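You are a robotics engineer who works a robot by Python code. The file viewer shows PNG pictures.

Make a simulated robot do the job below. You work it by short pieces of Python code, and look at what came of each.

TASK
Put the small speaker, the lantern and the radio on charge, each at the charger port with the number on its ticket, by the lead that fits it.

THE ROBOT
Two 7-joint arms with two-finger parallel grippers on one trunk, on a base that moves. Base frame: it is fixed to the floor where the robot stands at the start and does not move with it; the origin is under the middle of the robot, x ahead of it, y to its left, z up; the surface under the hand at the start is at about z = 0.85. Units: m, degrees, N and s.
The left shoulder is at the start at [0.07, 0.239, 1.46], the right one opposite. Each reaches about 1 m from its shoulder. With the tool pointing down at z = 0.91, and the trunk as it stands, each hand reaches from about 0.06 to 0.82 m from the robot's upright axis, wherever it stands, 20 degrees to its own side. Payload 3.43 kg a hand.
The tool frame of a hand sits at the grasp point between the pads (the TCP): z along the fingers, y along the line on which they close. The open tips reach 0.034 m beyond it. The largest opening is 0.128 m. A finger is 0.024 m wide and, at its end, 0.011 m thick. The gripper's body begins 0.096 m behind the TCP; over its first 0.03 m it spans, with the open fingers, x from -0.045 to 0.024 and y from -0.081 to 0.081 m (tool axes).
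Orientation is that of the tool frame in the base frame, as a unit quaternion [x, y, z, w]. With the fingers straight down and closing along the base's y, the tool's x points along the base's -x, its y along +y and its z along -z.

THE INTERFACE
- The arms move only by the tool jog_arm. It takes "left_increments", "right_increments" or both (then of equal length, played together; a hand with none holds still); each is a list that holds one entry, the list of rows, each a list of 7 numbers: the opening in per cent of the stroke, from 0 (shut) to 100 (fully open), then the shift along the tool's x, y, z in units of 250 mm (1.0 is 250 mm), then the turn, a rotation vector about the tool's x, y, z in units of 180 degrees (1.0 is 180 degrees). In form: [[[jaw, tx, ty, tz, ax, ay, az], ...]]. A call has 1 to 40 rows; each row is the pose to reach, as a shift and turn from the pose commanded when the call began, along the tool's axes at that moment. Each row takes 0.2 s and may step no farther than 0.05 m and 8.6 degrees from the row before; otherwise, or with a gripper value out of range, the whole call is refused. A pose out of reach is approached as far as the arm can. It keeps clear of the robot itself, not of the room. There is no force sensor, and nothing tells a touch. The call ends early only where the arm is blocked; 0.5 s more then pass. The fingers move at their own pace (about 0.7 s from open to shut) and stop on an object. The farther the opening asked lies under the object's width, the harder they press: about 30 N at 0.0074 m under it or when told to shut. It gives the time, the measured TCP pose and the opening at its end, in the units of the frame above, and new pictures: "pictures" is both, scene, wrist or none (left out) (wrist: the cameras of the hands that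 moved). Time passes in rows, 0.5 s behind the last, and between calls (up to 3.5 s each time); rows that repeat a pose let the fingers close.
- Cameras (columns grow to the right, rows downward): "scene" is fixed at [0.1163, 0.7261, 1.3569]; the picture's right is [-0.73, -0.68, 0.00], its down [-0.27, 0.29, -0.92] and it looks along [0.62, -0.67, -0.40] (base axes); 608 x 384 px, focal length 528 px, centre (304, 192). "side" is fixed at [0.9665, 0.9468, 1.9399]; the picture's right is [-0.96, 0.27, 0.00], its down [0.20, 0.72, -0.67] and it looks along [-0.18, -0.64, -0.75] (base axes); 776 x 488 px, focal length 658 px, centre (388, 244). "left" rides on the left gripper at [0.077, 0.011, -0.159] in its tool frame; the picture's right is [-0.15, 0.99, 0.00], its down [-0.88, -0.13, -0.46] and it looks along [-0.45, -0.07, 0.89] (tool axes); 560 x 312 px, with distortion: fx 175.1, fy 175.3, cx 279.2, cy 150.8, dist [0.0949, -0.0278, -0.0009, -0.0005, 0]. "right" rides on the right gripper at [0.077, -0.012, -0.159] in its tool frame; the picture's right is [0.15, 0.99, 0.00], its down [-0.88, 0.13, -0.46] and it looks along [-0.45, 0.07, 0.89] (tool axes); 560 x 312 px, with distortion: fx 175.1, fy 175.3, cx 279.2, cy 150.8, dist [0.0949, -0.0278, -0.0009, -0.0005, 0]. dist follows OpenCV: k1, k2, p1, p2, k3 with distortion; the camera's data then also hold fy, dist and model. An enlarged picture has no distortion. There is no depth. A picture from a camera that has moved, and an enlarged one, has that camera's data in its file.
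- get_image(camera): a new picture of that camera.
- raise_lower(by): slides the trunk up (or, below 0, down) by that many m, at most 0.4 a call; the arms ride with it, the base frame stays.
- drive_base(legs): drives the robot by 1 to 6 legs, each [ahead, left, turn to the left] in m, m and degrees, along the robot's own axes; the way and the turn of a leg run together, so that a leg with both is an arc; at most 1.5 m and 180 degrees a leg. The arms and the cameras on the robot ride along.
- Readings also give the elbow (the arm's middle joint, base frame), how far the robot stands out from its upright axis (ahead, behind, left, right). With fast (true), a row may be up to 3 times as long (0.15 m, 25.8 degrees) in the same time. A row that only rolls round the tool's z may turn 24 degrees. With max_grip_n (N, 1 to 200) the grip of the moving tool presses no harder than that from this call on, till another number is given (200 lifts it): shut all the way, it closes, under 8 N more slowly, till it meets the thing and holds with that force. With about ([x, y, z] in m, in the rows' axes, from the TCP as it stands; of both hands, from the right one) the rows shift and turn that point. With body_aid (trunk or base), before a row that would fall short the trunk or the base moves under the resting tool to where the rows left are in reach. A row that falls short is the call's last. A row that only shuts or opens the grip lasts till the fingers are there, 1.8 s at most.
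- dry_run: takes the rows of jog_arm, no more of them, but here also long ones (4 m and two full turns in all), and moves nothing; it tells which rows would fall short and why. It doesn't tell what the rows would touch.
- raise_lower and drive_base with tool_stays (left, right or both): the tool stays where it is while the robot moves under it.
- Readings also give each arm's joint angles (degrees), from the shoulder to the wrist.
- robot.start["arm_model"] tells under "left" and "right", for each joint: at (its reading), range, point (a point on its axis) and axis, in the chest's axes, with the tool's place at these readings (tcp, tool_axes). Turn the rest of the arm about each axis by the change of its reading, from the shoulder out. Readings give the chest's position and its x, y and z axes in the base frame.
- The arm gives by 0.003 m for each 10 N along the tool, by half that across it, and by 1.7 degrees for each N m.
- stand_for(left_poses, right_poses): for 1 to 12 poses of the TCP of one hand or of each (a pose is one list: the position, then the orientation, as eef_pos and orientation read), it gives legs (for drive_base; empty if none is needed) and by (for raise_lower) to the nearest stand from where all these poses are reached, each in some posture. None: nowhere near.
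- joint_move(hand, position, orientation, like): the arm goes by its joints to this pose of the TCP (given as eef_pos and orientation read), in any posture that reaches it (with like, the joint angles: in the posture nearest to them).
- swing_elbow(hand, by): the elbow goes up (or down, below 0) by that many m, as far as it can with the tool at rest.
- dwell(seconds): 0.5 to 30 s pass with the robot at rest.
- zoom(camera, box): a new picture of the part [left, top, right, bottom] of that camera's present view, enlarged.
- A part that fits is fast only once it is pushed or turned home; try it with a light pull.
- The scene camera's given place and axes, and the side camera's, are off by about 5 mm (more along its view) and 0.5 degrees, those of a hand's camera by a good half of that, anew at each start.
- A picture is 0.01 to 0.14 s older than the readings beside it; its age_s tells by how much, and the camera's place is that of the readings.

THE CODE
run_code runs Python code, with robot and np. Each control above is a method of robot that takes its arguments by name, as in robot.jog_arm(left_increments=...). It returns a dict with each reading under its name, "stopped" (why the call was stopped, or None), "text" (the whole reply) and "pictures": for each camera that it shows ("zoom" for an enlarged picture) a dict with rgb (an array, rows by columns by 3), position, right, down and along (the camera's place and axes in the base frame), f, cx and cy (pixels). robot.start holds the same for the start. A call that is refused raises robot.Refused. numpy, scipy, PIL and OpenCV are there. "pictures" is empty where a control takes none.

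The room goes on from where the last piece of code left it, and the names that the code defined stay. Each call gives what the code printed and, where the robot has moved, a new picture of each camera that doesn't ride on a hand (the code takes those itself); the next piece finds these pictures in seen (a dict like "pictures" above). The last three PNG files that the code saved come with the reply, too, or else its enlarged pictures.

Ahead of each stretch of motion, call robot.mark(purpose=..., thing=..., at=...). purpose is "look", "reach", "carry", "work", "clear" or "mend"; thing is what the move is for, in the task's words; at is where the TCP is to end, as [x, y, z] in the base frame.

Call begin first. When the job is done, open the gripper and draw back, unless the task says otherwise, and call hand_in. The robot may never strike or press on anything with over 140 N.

Request:
begin()

```text
The code runs in /workdir/runs/start0.
clock: 0.0
left_eef_pos: [0.6072, 0.429, 1.2145]
left_orientation: [0.0, 1.0, -0.001, -0.001]
left_grip_width: 0.1281
left_joint angles: [73.2, 58.9, -66.4, 96.3, 82.2, -99.7, 34.9]
left_elbow: [0.3106, 0.5928, 1.4015]
right_eef_pos: [0.6467, -0.1481, 0.9996]
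right_orientation: [0.0, 1.0, -0.001, -0.001]
right_grip_width: 0.128
right_joint angles: [32.5, -11.4, 1.6, 82.9, -11.5, -115.1, -0.1]
right_elbow: [0.3222, -0.1568, 1.1257]
trunk travel left (down, up): [-0.94, 0.0]
robot x, y, heading: [-0.0012, 0.0008, 0.3]
stands out: [0.691, 0.299, 0.675, 0.307]
chest position: [0.0061, 0.0028, 1.4595]
chest axes: [[1.0, 0.0, -0.004], [0.0, 1.0, -0.0017], [0.004, 0.0017, 1.0]]
at 0 s; pictures: scene, side
```

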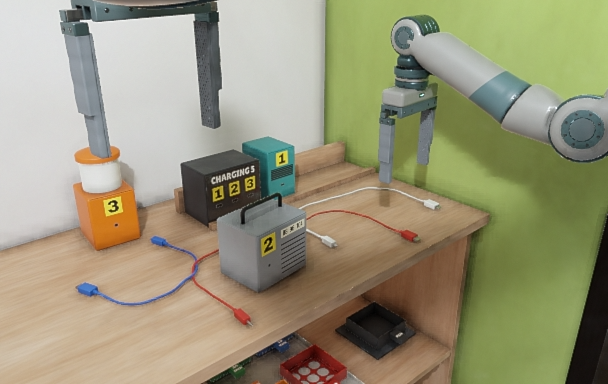

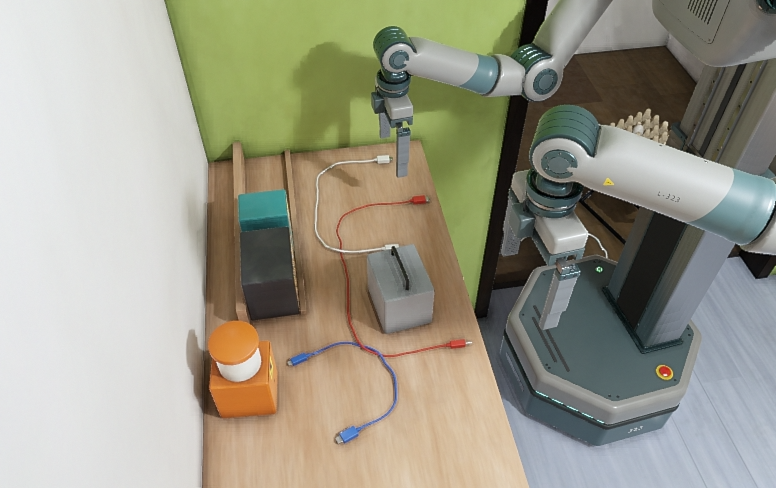

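```python
from PIL import Image
import json
print({k:v for k,v in robot.start.items() if k not in('pictures','text')})
def sv(p,name):
    Image.fromarray(np.asarray(p['rgb']).astype(np.uint8)).save(name)
Z={}
def zm(cam,box,name):
    r=robot.zoom(camera=cam,box=box)
    p=r['pictures']['zoom']; Z[name]=p; sv(p,name+'.png')
    print(name,p['rgb'].shape,{k:v for k,v in p.items() if k!='rgb'})
    return p
zm('scene',[170,130,310,230],'a')
zm('scene',[60,140,200,310],'b')
zm('scene',[210,185,350,335],'c')
```

```text
{'stopped': None, 'clock': 0.0, 'left_eef_pos': [0.6072, 0.429, 1.2145], 'left_orientation': [0.0, 1.0, -0.001, -0.001], 'left_grip_width': 0.1281, 'left_joint angles': [73.2, 58.9, -66.4, 96.3, 82.2, -99.7, 34.9], 'left_elbow': [0.3106, 0.5928, 1.4015], 'right_eef_pos': [0.6467, -0.1481, 0.9996], 'right_orientation': [0.0, 1.0, -0.001, -0.001], 'right_grip_width': 0.128, 'right_joint angles': [32.5, -11.4, 1.6, 82.9, -11.5, -115.1, -0.1], 'right_elbow': [0.3222, -0.1568, 1.1257], 'trunk travel left (down, up)': [-0.94, 0.0], 'robot x, y, heading': [-0.0012, 0.0008, 0.3], 'stands out': [0.691, 0.299, 0.675, 0.307], 'chest position': [0.0061, 0.0028, 1.4595], 'chest axes': [[1.0, 0.0, -0.004], [0.0, 1.0, -0.0017], [0.004, 0.0017, 1.0]], 'arm_model': {'left': {'at': [73.16, 58.93, -66.4, 96.27, 82.2, -99.74, 34.88], 'range': [[-66.0, 170.0], [-23.0, 147.0], [-147.0, 147.0], [2.0, 144.0], [-164.0, 164.0], [-115.0, 115.0], [-172.0, 172.0]], 'point': [[0.0641, 0.1607, 0.0009], [0.0641, 0.2369, 0.001], [0.1277, 0.347, -0.0177], [0.3042, 0.5885, -0.0563], [0.4103, 0.5539, -0.0419], [0.5952, 0.4248, -0.0022], [0.5955, 0.4249, -0.0572]], 'axis': [[0.0, -1.0, -0.0017], [0.2859, -0.0017, 0.9583], [-0.4945, -0.8568, 0.146], [0.0666, -0.2049, -0.9765], [-0.8074, 0.5639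, -0.1734], [-0.5717, -0.8204, -0.0059], [-0.0069, -0.0024, 1.0]], 'slides': [False, False, False, False, False, False, False], 'tcp': [0.5968, 0.4254, -0.2382], 'tool_axes': [[-1.0, -0.0002, -0.0069], [-0.0002, 1.0, 0.0024], [0.0069, 0.0024, -1.0]]}, 'right': {'at': [32.53, -11.41, 1.57, 82.87, -11.52, -115.07, -0.1], 'range': [[-66.0, 170.0], [-23.0, 147.0], [-147.0, 147.0], [2.0, 144.0], [-164.0, 164.0], [-115.0, 115.0], [-172.0, 172.0]], 'point': [[0.0641, -0.1658, 0.0003], [0.0641, -0.242, 0.0002], [0.1323, -0.2164, -0.1057], [0.3189, -0.1575, -0.3353], [0.4299, -0.1513, -0.3179], [0.6365, -0.1519, -0.2195], [0.6369, -0.1518, -0.2745]], 'axis': [[0.0, -1.0, -0.0017], [-0.841, 0.0009, -0.5411], [0.5304, 0.1992, -0.824], [0.084, -0.9796, -0.1828], [0.9029, -0.0028, 0.4298], [-0.0019, -1.0, -0.0026], [0.0067, 0.0026, -1.0]], 'slides': [False, False, False, False, False, False, False], 'tcp': [0.6381, -0.1513, -0.4555], 'tool_axes': [[-1.0, 0.0002, -0.0067], [0.0002, 1.0, 0.0026], [0.0067, 0.0026, -1.0]]}}}
a (384, 608, 3) {'position': array([0.1163, 0.7261, 1.3569]), 'right': array([-0.7343, -0.6788,  0.    ]), 'down': array([-0.2699,  0.292 , -0.9175]), 'along': array([ 0.6228, -0.6738, -0.3976]), 'f': 2025.7, 'cx': 549.8, 'cy': 238.1, 'age_s': 0.021}
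b (384, 608, 3) {'position': array([0.1163, 0.7261, 1.3569]), 'right': array([-0.7343, -0.6788,  0.    ]), 'down': array([-0.2699,  0.292 , -0.9175]), 'along': array([ 0.6228, -0.6738, -0.3976]), 'f': 1191.6, 'cx': 686.7, 'cy': 117.5, 'age_s': 0.021}
c (384, 608, 3) {'position': array([0.1163, 0.7261, 1.3569]), 'right': array([-0.7343, -0.6788,  0.    ]), 'down': array([-0.2699,  0.292 , -0.9175]), 'along': array([ 0.6228, -0.6738, -0.3976]), 'f': 1350.4, 'cx': 365.4, 'cy': 17.9, 'age_s': 0.021}
at 0 s; pictures: a.png, b.png, c.png
```

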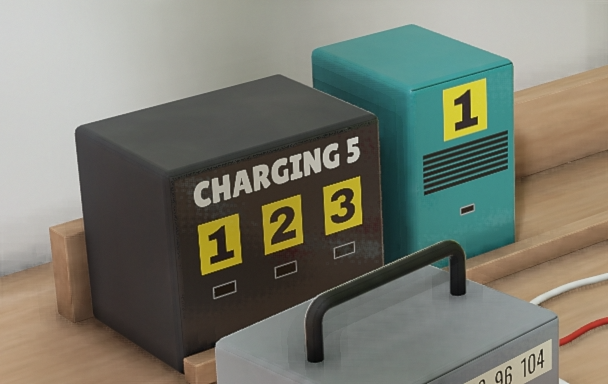

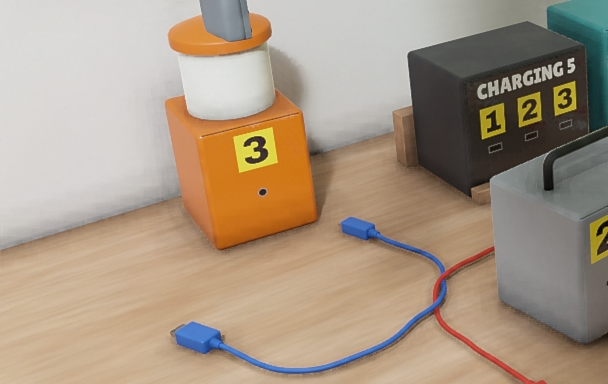

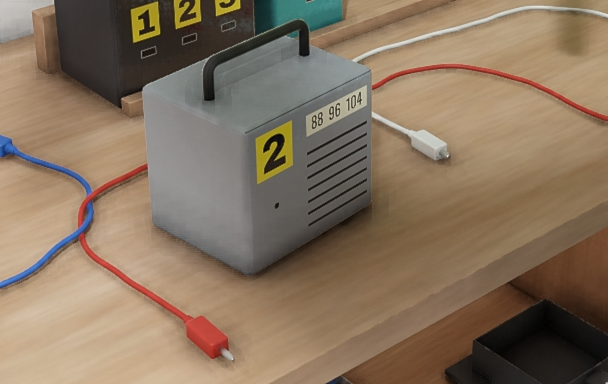

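```python
def mont(ps,name,cols=2):
    ims=[np.asarray(p['rgb']).astype(np.uint8) if isinstance(p,dict) else p for p in ps]
    h=max(i.shape[0] for i in ims); w=max(i.shape[1] for i in ims)
    rows=(len(ims)+cols-1)//cols
    M=np.zeros((rows*h,cols*w,3),np.uint8)
    for k,i in enumerate(ims):
        M[(k//cols)*h:(k//cols)*h+i.shape[0],(k%cols)*w:(k%cols)*w+i.shape[1]]=i
    Image.fromarray(M).save(name)
def zq(cam,c,w,name=None):
    asp={'scene':384/608,'side':488/776}.get(cam,312/560)
    box=[c[0]-w/2,c[1]-w*asp/2,c[0]+w/2,c[1]+w*asp/2]
    box=[int(round(b)) for b in box]
    p=robot.zoom(camera=cam,box=box)['pictures']['zoom']
    if name: Z[name]=p
    return p
pl={'bA':((88,289),(347,435)),'bB':((159,241),(298,360)),'rA':((243,317),(459,343)),'rB':((410,236),(420,200)),'wA':((330,242),(391,246)),'wB':((431,204),(383,159))}
for k,(a,b) in pl.items():
    zq('scene',a,70,k+'s'); zq('side',b,90,k+'d')
mont([Z[k+s] for k in('bA','bB') for s in 'sd'],'m1.png')
mont([Z[k+s] for k in('rA','rB') for s in 'sd'],'m2.png')
mont([Z[k+s] for k in('wA','wB') for s in 'sd'],'m3.png')
```

```text
at 0 s; pictures: m1.png, m2.png, m3.png
```

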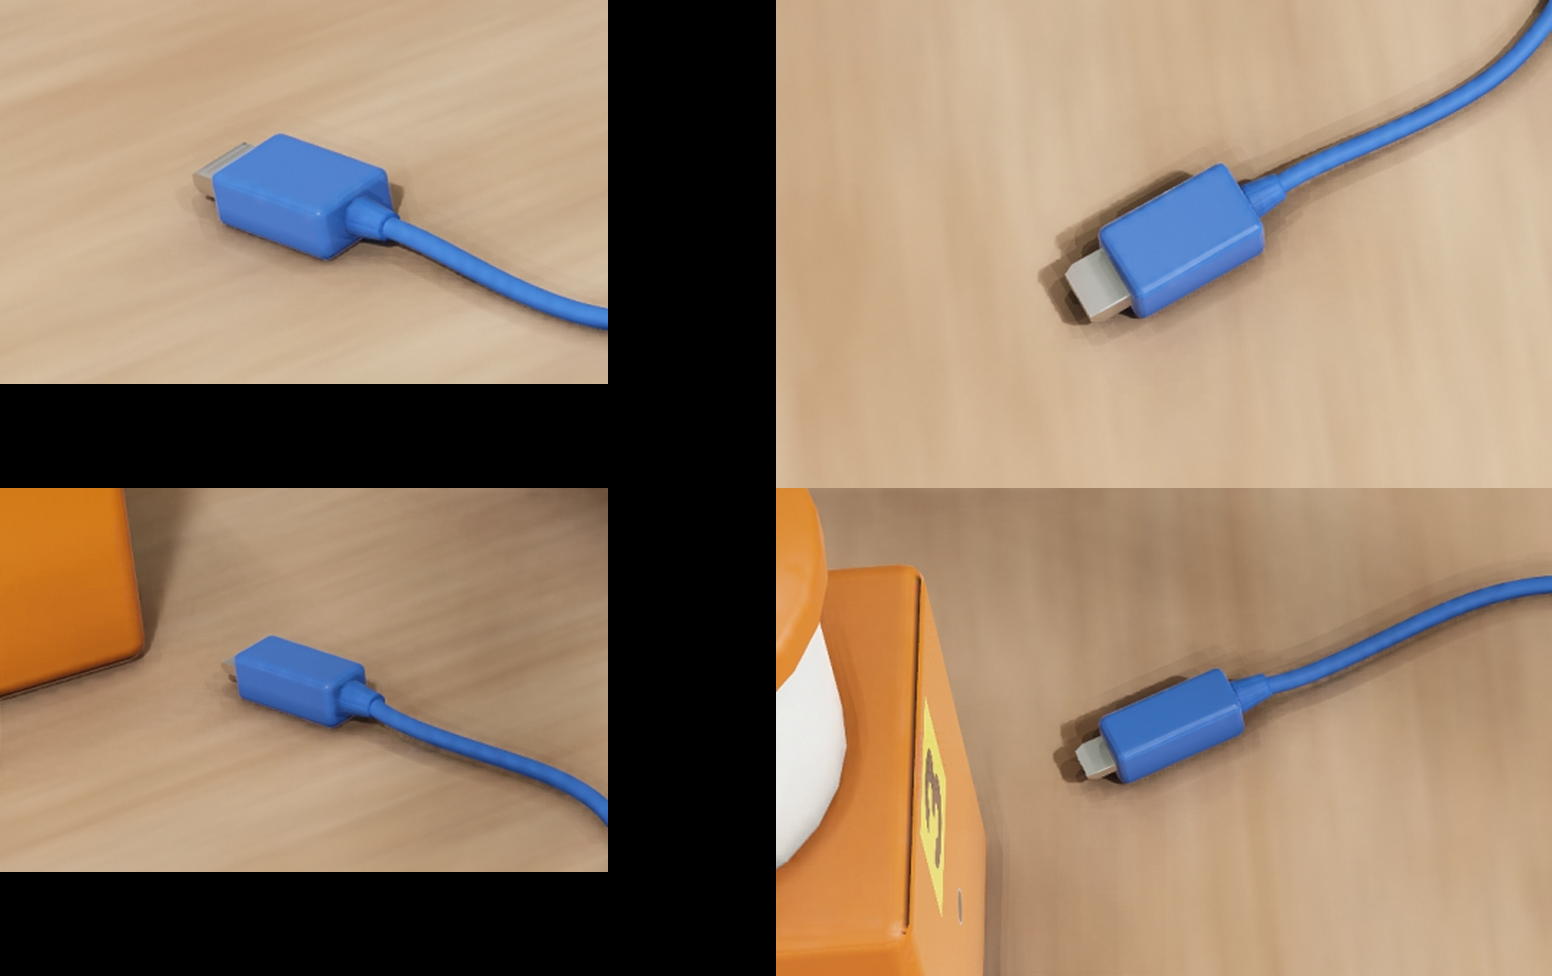

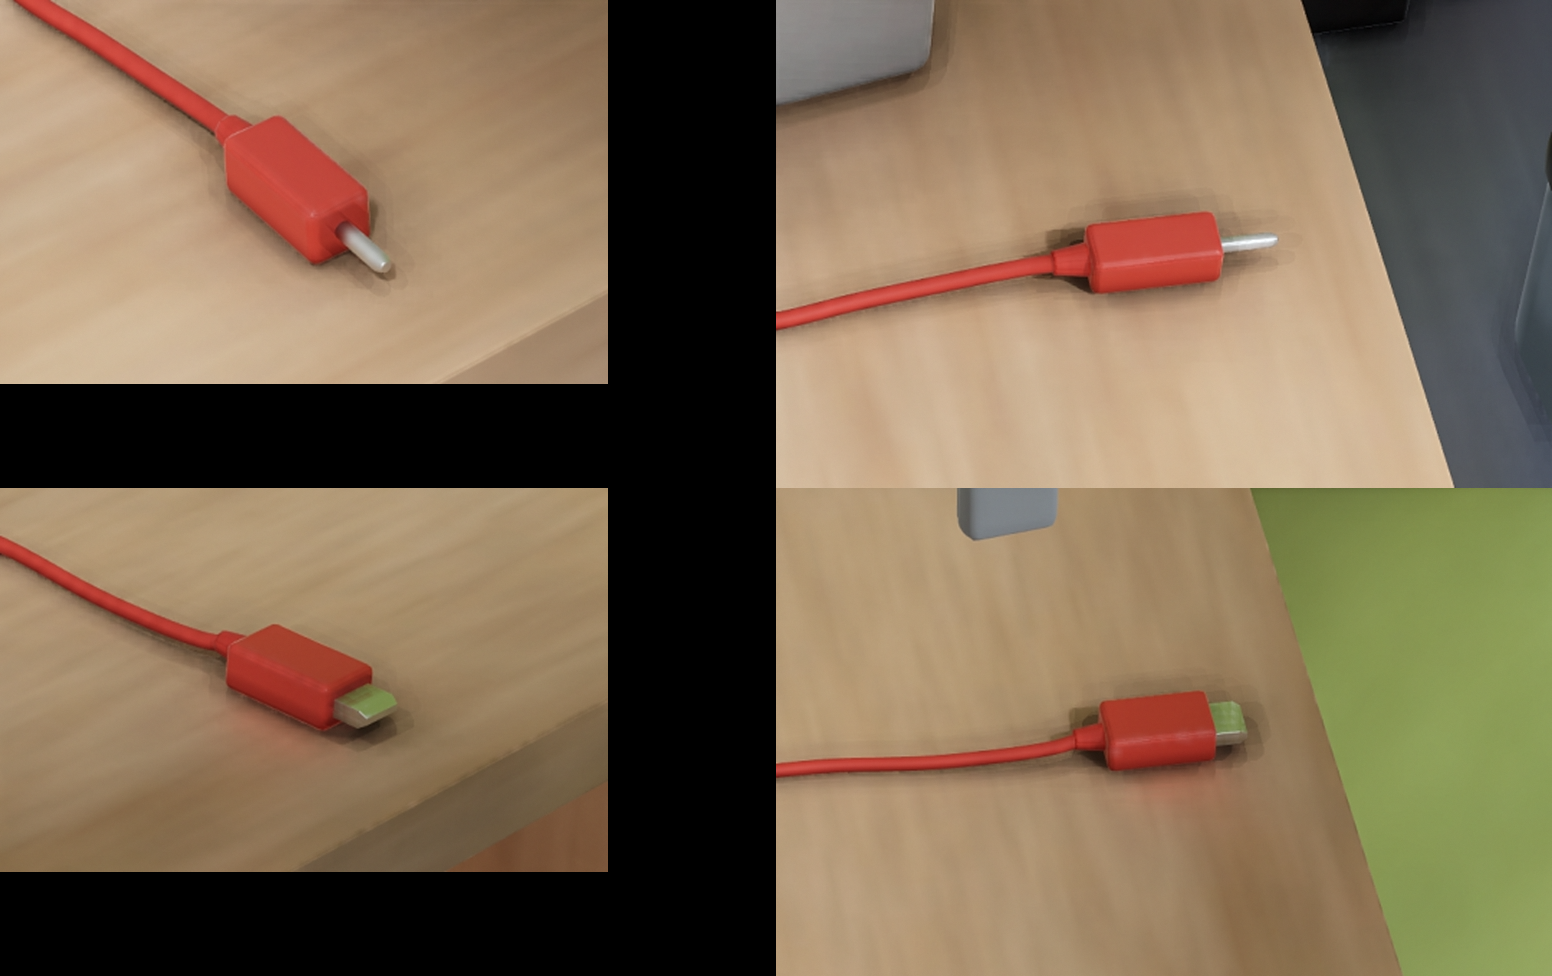

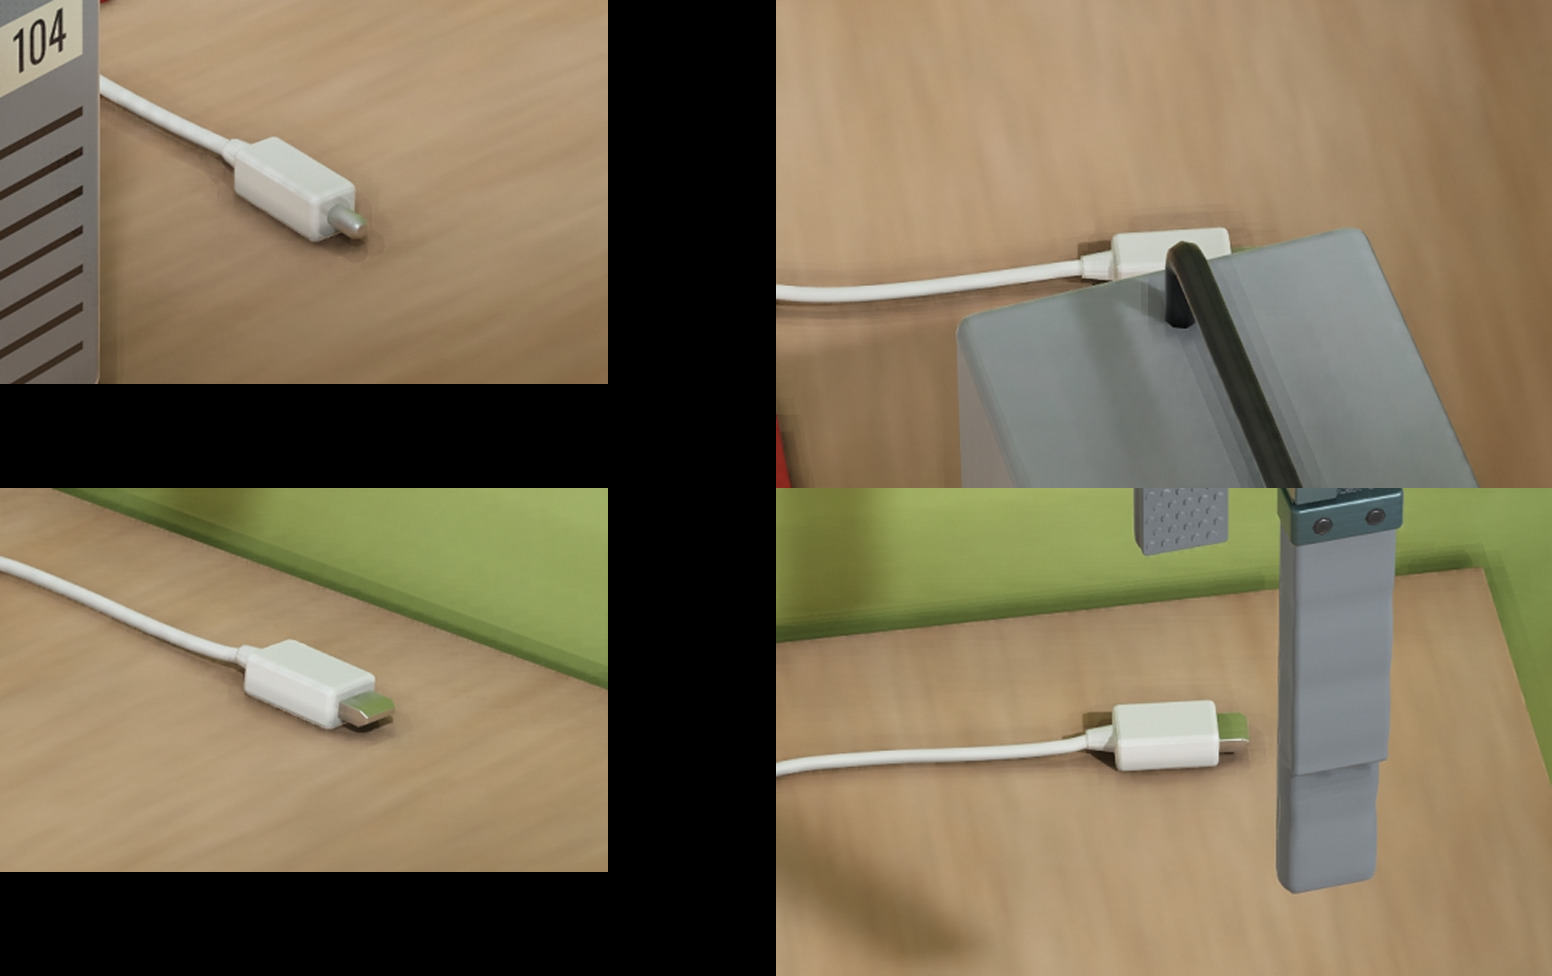

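```python
L0=robot.get_image(camera='left')['pictures']['left']; R0=robot.get_image(camera='right')['pictures']['right']
for p in (L0,R0): print({k:v for k,v in p.items() if k!='rgb'})
import cv2
up=lambda p,s=2: cv2.resize(np.asarray(p['rgb']).astype(np.uint8),None,fx=s,fy=s,interpolation=cv2.INTER_CUBIC)
mont([up(L0),up(R0)],'m1.png',1)
zq('scene',(236,194),70,'ch_s'); zq('scene',(279,180),60,'sp_s'); zq('scene',(112,222),70,'la_s'); zq('scene',(270,258),70,'ra_s')
mont([Z[k] for k in('ch_s','sp_s','la_s','ra_s')],'m2.png')
zq('side',(275,255),260,'ch_d'); zq('side',(250,370),180,'la_d'); zq('side',(400,290),180,'ra_d'); zq('side',(370,355),130,'x_d')
mont([Z[k] for k in('ch_d','la_d','ra_d','x_d')],'m3.png')
```

```text
{'position': array([0.5291, 0.4431, 1.3739]), 'right': array([ 0.1462,  0.9893, -0.0011]), 'down': array([ 0.8816, -0.1298,  0.4537]), 'along': array([ 0.4488, -0.0673, -0.8911]), 'f': 175.1, 'cx': 279.2, 'cy': 150.8, 'fy': 175.3, 'dist': array([ 0.0949, -0.0278, -0.0009, -0.0005,  0.    ]), 'model': 'radial', 'age_s': 0.043}
{'position': array([ 0.5688, -0.1596,  1.1571]), 'right': array([-1.470e-01,  9.892e-01, -6.000e-04]), 'down': array([0.8817, 0.1313, 0.4531]), 'along': array([ 0.4483,  0.0661, -0.8914]), 'f': 175.1, 'cx': 279.2, 'cy': 150.8, 'fy': 175.3, 'dist': array([ 0.0949, -0.0278, -0.0009, -0.0005,  0.    ]), 'model': 'radial', 'age_s': 0.041}
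at 0 s; pictures: m1.png, m2.png, m3.png
```

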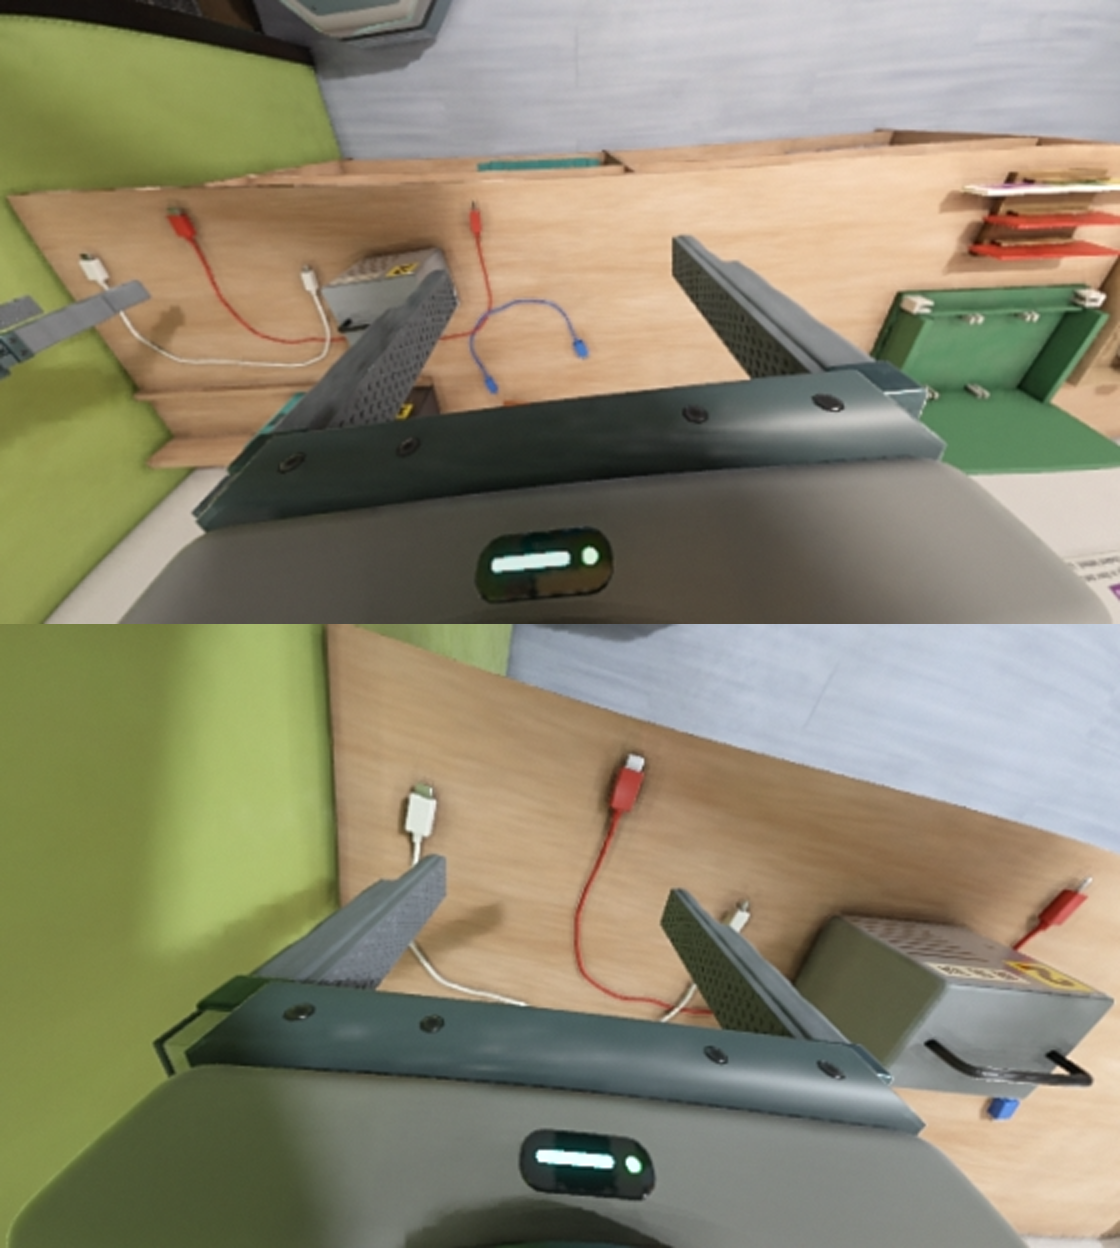

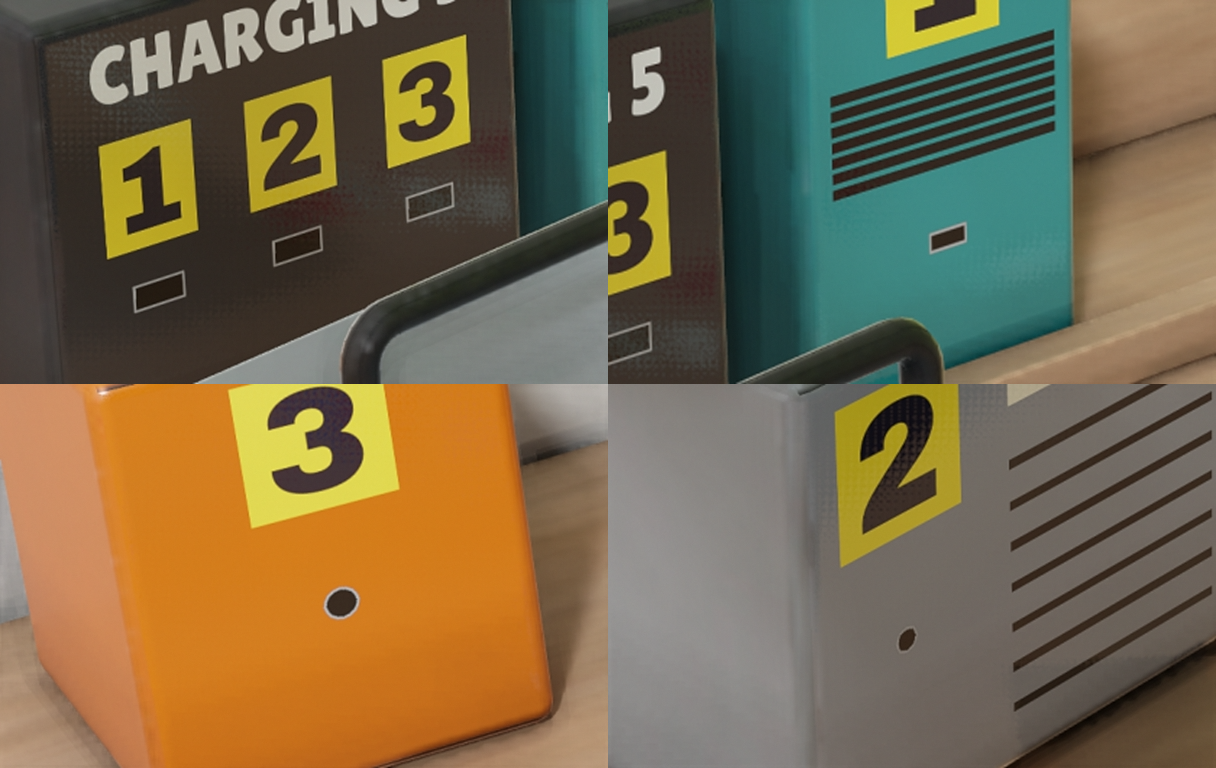

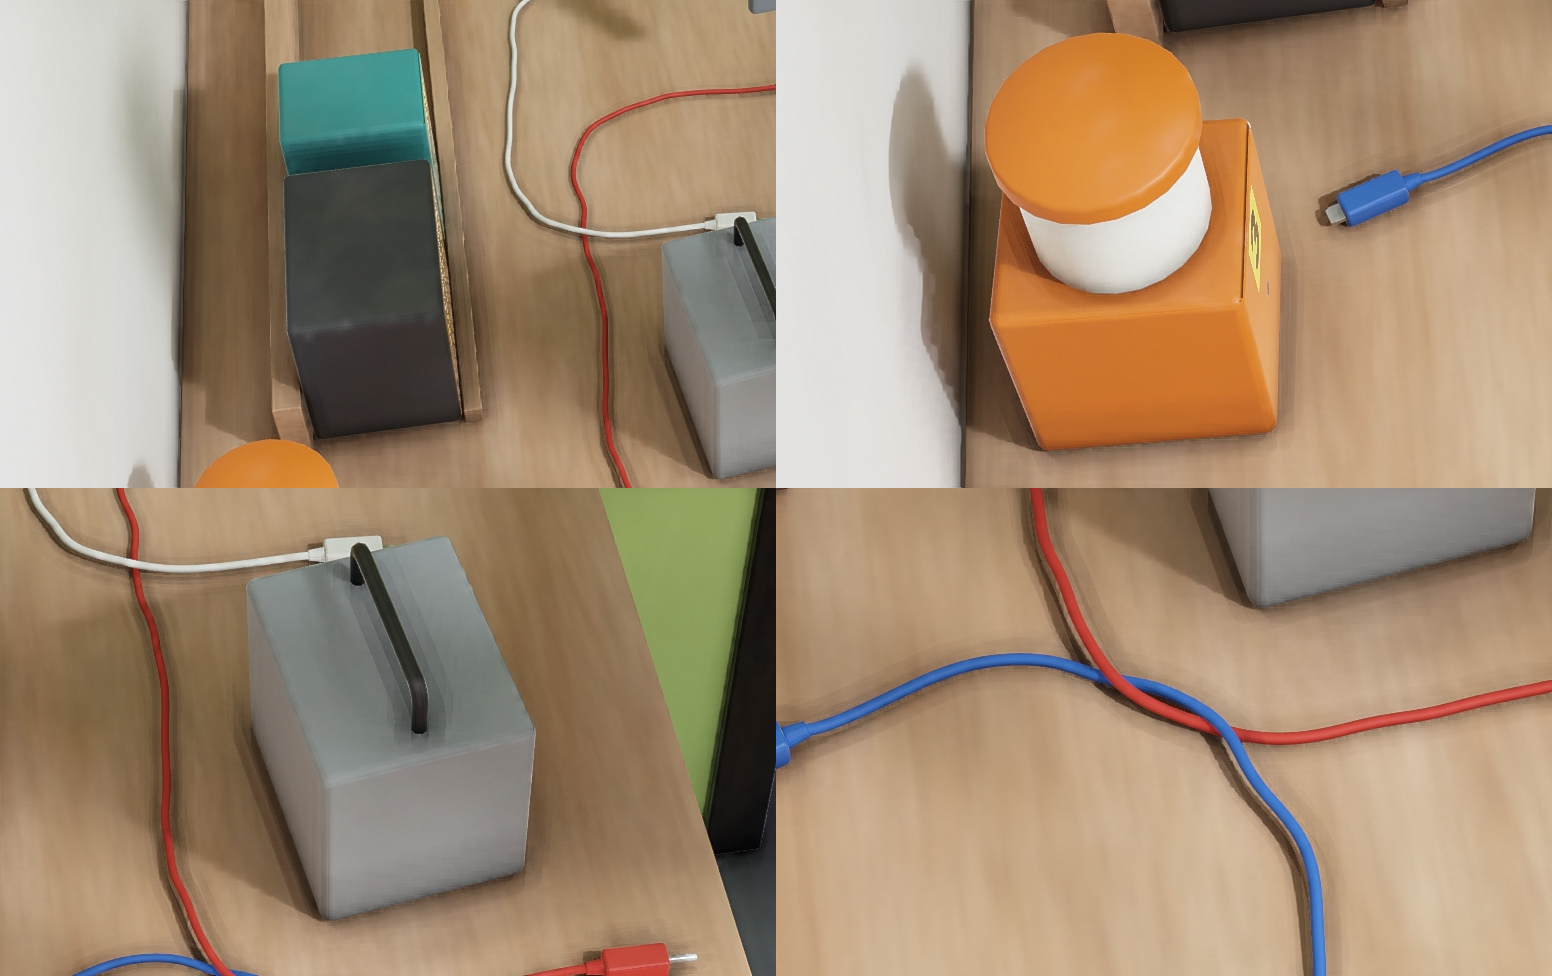

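```python
from scipy.spatial.transform import Rotation as Rot
np.set_printoptions(precision=4,suppress=True,linewidth=150)
def ray(p,uv):
    u,v=uv
    if 'dist' in p and p['dist'] is not None and np.any(np.asarray(p['dist'])!=0):
        K=np.array([[p['f'],0,p['cx']],[0,p.get('fy',p['f']),p['cy']],[0,0,1]])
        x,y=cv2.undistortPoints(np.array([[[u,v]]],float),K,np.asarray(p['dist'],float))[0,0]
    else:
        x=(u-p['cx'])/p['f']; y=(v-p['cy'])/p.get('fy',p['f'])
    d=x*np.asarray(p['right'])+y*np.asarray(p['down'])+np.asarray(p['along'])
    return np.asarray(p['position'],float),d/np.linalg.norm(d)
def proj(p,X):
    X=np.asarray(X,float); d=X-np.asarray(p['position'])
    z=d@np.asarray(p['along']); x=d@np.asarray(p['right'])/z; y=d@np.asarray(p['down'])/z
    if 'dist' in p and p['dist'] is not None:
        k1,k2,p1,p2,k3=p['dist']; r2=x*x+y*y; s=1+k1*r2+k2*r2*r2+k3*r2**3
        x,y=x*s+2*p1*x*y+p2*(r2+2*x*x), y*s+p1*(r2+2*y*y)+2*p2*x*y
    return np.stack([p['f']*x+p['cx'],p.get('fy',p['f'])*y+p['cy']],-1)
def tri(*obs):
    A=np.zeros((3,3)); b=np.zeros(3); rs=[]
    for p,uv in obs:
        o,d=ray(p,uv); M=np.eye(3)-np.outer(d,d); A+=M; b+=M@o; rs.append((o,M))
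    X=np.linalg.solve(A,b)
    return X,np.array([np.linalg.norm(M@(X-o)) for o,M in rs])*1000
def onz(p,uv,z):
    o,d=ray(p,uv); return o+d*(z-o[2])/d[2]
def onx(p,uv,x):
    o,d=ray(p,uv); return o+d*(x-o[0])/d[0]
S0=robot.start['pictures']['scene']; D0=robot.start['pictures']['side']
print({k:v for k,v in D0.items() if k!='rgb'})
d=lambda u,v:(u-776,v)
d2=lambda u,v:(u-776,v-488)
s2=lambda u,v:(u,v-488)
print('bA tip',tri((Z['bAs'],(218,162)),(Z['bAd'],d(1079,295))))
print('bA neck',tri((Z['bAs'],(393,227)),(Z['bAd'],d(1283,187))))
print('bB neck',tri((Z['bBs'],s2(378,705)),(Z['bBd'],d2(1270,686))))
print('rA tip',tri((Z['rAs'],(386,267)),(Z['rAd'],d(1277,239))))
print('rA neck',tri((Z['rAs'],(224,125)),(Z['rAd'],d(1055,264))))
print('rB tip',tri((Z['rBs'],s2(382,714)),(Z['rBd'],d2(1245,722))))
print('rB neck',tri((Z['rBs'],s2(220,643)),(Z['rBd'],d2(1075,739))))
print('wA neck',tri((Z['wAs'],(229,150)),(Z['wAd'],d(1082,268))))
print('wB tip',tri((Z['wBs'],s2(378,713)),(Z['wBd'],d2(1248,730))))
print('wB neck',tri((Z['wBs'],s2(240,656)),(Z['wBd'],d2(1087,740))))
print('lantern sock',tri((Z['la_s'],(341,603-384)),(Z['bBd'],d2(960,906))))
for n,uv in dict(rad_fl=(526,872-488),rad_bl=(327,918-488),rad_br=(250,728-488)).items(): print(n,onz(Z['ra_d'],uv,0.85))
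for n,uv in dict(la_f=(1276-776,430),la_b=(1042-776,449)).items(): print(n,onz(Z['la_d'],uv,0.85))
for n,uv in dict(ch_f=(460,420),ch_b=(315,438),rail1=(466,421),rail2=(482,420)).items(): print(n,onz(Z['ch_d'],uv,0.85))
print('table',[onz(D0,uv,0.85) for uv in[(422,140),(529,486),(208,162),(202,486)]])
```

```text
{'position': array([0.9665, 0.9468, 1.9399]), 'right': array([-0.9631,  0.2691,  0.    ]), 'down': array([ 0.2007,  0.7181, -0.6664]), 'along': array([-0.1793, -0.6418, -0.7456]), 'f': 657.8, 'cx': 388.0, 'cy': 244.0, 'age_s': 0.019}
bA tip (array([0.9149, 0.4302, 0.8532]), array([1.6976, 1.6976]))
bA neck (array([0.8692, 0.4179, 0.8527]), array([2.0259, 2.0259]))
bB neck (array([0.9259, 0.2445, 0.8537]), array([1.9517, 1.9517]))
rA tip (array([0.6158, 0.3023, 0.8536]), array([1.802, 1.802]))
rA neck (array([0.6668, 0.2957, 0.8548]), array([1.8426, 1.8426]))
rB tip (array([ 0.5725, -0.0998,  0.8557]), array([1.6291, 1.6291]))
rB neck (array([ 0.6193, -0.1058,  0.8552]), array([1.1358, 1.1358]))
wA neck (array([0.7225, 0.0206, 0.8547]), array([1.4262, 1.4262]))
wB tip (array([ 0.6171, -0.2589,  0.8568]), array([1.2229, 1.2229]))
wB neck (array([ 0.6629, -0.2683,  0.8557]), array([1.0991, 1.0991]))
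lantern sock (array([1.0003, 0.3054, 0.8923]), array([1.3408, 1.3408]))
rad_fl [0.6759 0.2366 0.85  ]
rad_bl [0.7727 0.2364 0.85  ]
rad_br [0.7793 0.1191 0.85  ]
la_f [1.0094 0.3497 0.85  ]
la_b [1.1054 0.3319 0.85  ]
ch_f [0.9292 0.144  0.85  ]
ch_b [1.0265 0.1323 0.85  ]
rail1 [0.9255 0.1459 0.85  ]
rail2 [0.9148 0.148  0.85  ]
table [array([ 0.5225, -0.3153,  0.85  ]), array([0.6234, 0.5949, 0.85  ]), array([ 1.0639, -0.3774,  0.85  ]), array([1.1501, 0.4477, 0.85  ])]
at 0 s; pictures: none, as the robot has not moved
```

```python
# stitched high-res side view -> top-down map
tiles=[]
for cy in (150,260,370,430):
    for cx in (290,450):
        tiles.append(zq('side',(cx,cy),180))
def topdown(ps,z=0.853,x0=0.5,x1=1.2,y0=-0.4,y1=0.55,res=0.00075):
    xs=np.arange(x1,x0,-res); ys=np.arange(y1,y0,-res)
    X,Y=np.meshgrid(xs,ys,indexing='ij'); P=np.stack([X,Y,np.full_like(X,z)],-1)
    out=np.zeros(X.shape+(3,),np.uint8)
    for p in ps:
        uv=proj(p,P).astype(np.float32); im=np.asarray(p['rgb']).astype(np.uint8)
        m=(uv[...,0]>1)&(uv[...,0]<im.shape[1]-2)&(uv[...,1]>1)&(uv[...,1]<im.shape[0]-2)
        w=cv2.remap(im,uv[...,0],uv[...,1],cv2.INTER_LINEAR); out[m]=w[m]
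    for x in np.arange(np.ceil(x0*10)/10,x1,0.1):
        r=int((x1-x)/res); cv2.line(out,(0,r),(out.shape[1],r),(0,0,0),1); cv2.putText(out,'%.1f'%x,(2,r-2),0,0.5,(255,255,0),1)
    for y in np.arange(np.ceil(y0*10)/10,y1,0.1):
        c=int((y1-y)/res); cv2.line(out,(c,0),(c,out.shape[0]),(0,0,0),1); cv2.putText(out,'%.1f'%y,(c+2,14),0,0.5,(255,255,0),1)
    return out
Image.fromarray(topdown([D0]+tiles)).save('m1.png')
print('lantern cap top centre',tri((S0,(97,154)),(Z['la_d'],(1093-776,120))))
print('lantern top front left',tri((Z['b'],(197,137)),(Z['la_d'],(1242-776,303))))
print('lantern top front right',tri((Z['b'],(301,110)),(Z['la_d'],(1247-776,121))))
print('charger top front left',tri((Z['a'],(172,177)),(Z['ch_d'],(444,316))))
print('charger top front right',tri((Z['a'],(377,115)),(Z['ch_d'],(429,160))))
print('charger top back right',tri((Z['a'],(280,74)),(Z['ch_d'],(285,177))))
print('speaker top front right',tri((Z['a'],(512,61)),(Z['ch_d'],(417,49))))
print('speaker top front left',tri((Z['a'],(412,91)),(Z['ch_d'],(426,127))))
print('radio top front left',tri((Z['c'],(246,131)),(Z['ra_d'],(535,727-488))))
print('radio top front right',tri((Z['c'],(371,68)),(Z['ra_d'],(448,537-488))))
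print('radio top back left',tri((Z['c'],(144,88)),(Z['ra_d'],(327,783-488))))
print('wall end floor',onz(D0,(478,316),0),onz(D0,(493,316),0))
print('base front',[onz(D0,uv,0.3) for uv in [(507,320),(528,272),(525,372),(600,428),(678,400),(700,340)]])
```

```text
lantern cap top centre (array([1.0496, 0.2965, 1.0242]), array([0.2208, 0.2208]))
lantern top front left (array([1.0093, 0.3486, 0.9559]), array([1.1452, 1.1452]))
lantern top front right (array([0.9941, 0.2639, 0.9569]), array([2.2242, 2.2242]))
charger top front left (array([0.9274, 0.1416, 0.9646]), array([3.0506, 3.0506]))
charger top front right (array([0.9134, 0.0081, 0.9677]), array([1.8087, 1.8087]))
charger top back right (array([ 1.0102, -0.0032,  0.9668]), array([1.6962, 1.6962]))
speaker top front right (array([ 0.9036, -0.0915,  0.9776]), array([1.3504, 1.3504]))
speaker top front left (array([ 0.9103, -0.0158,  0.9761]), array([2.2937, 2.2937]))
radio top front left (array([0.6758, 0.2319, 0.9571]), array([1.5632, 1.5632]))
radio top front right (array([0.6793, 0.1135, 0.9573]), array([2.1569, 2.1569]))
radio top back left (array([0.7721, 0.2355, 0.9556]), array([1.7738, 1.7738]))
wall end floor [ 0.2813 -0.3007 -0.    ] [ 0.2293 -0.2862  0.    ]
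base front [array([ 0.3079, -0.0702,  0.3   ]), array([ 0.1704, -0.2269,  0.3   ]), array([0.3279, 0.1111, 0.3   ]), array([0.2036, 0.3236, 0.3   ]), array([-0.0431,  0.3064,  0.3   ]), array([-0.2142,  0.1503,  0.3   ])]
at 0 s; pictures: m1.png
```

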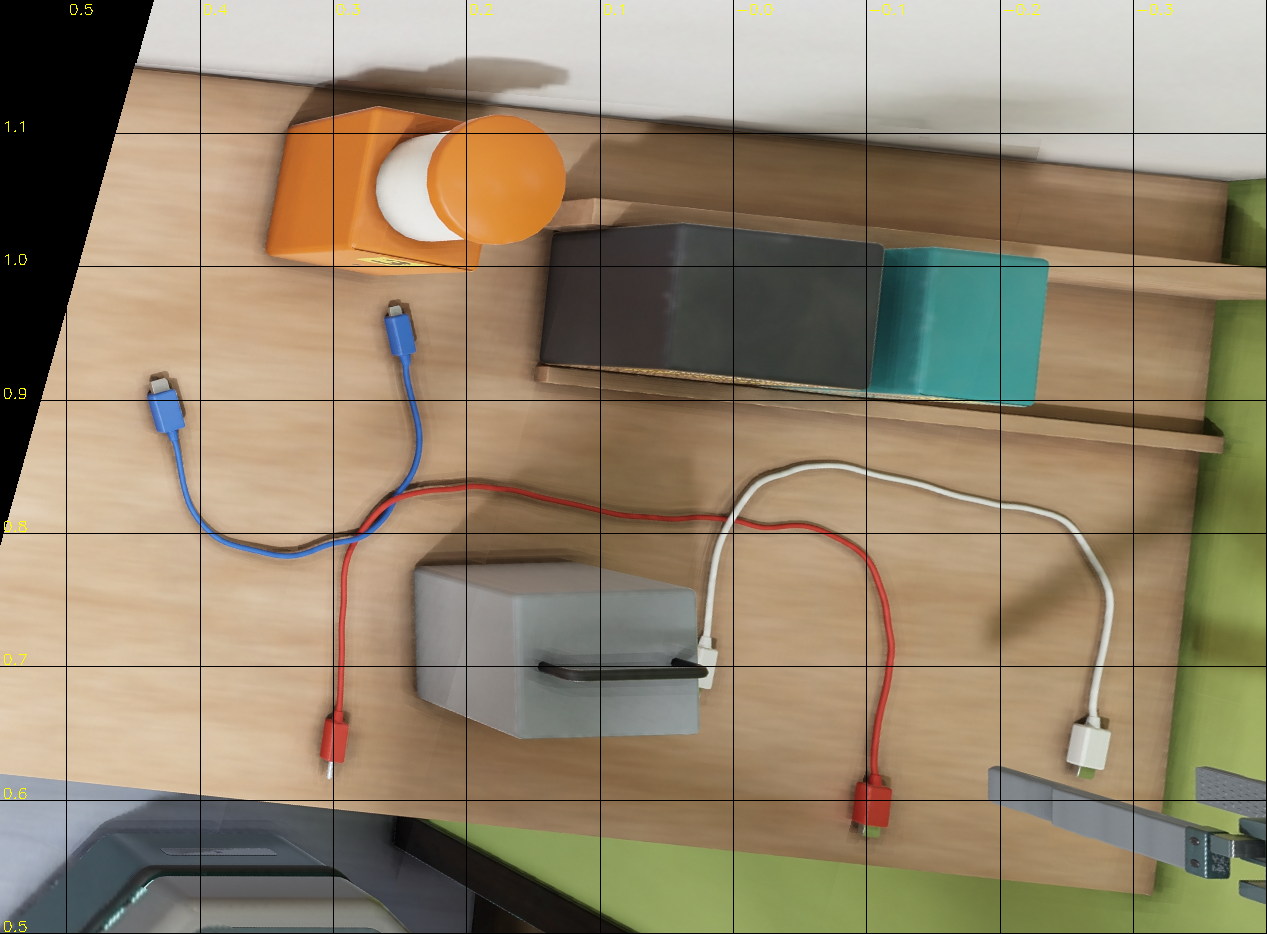

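```python
zq('scene',(420,100),290,'g1'); zq('scene',(145,85),260,'g2'); zq('side',(420,100),260,'g3'); zq('side',(560,215),370,'g4')
mont([Z[k] for k in('g1','g2','g3','g4')],'m1.png')
zq('scene',(480,290),256,'w1'); zq('side',(570,340),400,'w2'); zq('side',(600,120),350,'w3'); zq('scene',(430,190),160,'w4')
mont([Z[k] for k in('w1','w2','w4','w3')],'m2.png')
for k in ('g1','g2','g3','g4'): print(k,Z[k]['f'],Z[k]['cx'],Z[k]['cy'])
print(robot.start['text'][:1500])
```

```text
g1 1100.9 61.9 384.0
g2 1233.6 675.8 442.2
g3 1957.5 292.8 672.5
g4 1379.7 27.3 304.8
clock: 0.0
left_eef_pos: [0.6072, 0.429, 1.2145]
left_orientation: [0.0, 1.0, -0.001, -0.001]
left_grip_width: 0.1281
left_joint angles: [73.2, 58.9, -66.4, 96.3, 82.2, -99.7, 34.9]
left_elbow: [0.3106, 0.5928, 1.4015]
right_eef_pos: [0.6467, -0.1481, 0.9996]
right_orientation: [0.0, 1.0, -0.001, -0.001]
right_grip_width: 0.128
right_joint angles: [32.5, -11.4, 1.6, 82.9, -11.5, -115.1, -0.1]
right_elbow: [0.3222, -0.1568, 1.1257]
trunk travel left (down, up): [-0.94, 0.0]
robot x, y, heading: [-0.0012, 0.0008, 0.3]
stands out: [0.691, 0.299, 0.675, 0.307]
chest position: [0.0061, 0.0028, 1.4595]
chest axes: [[1.0, 0.0, -0.004], [0.0, 1.0, -0.0017], [0.004, 0.0017, 1.0]]
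at 0 s; pictures: m1.png, m2.png
```

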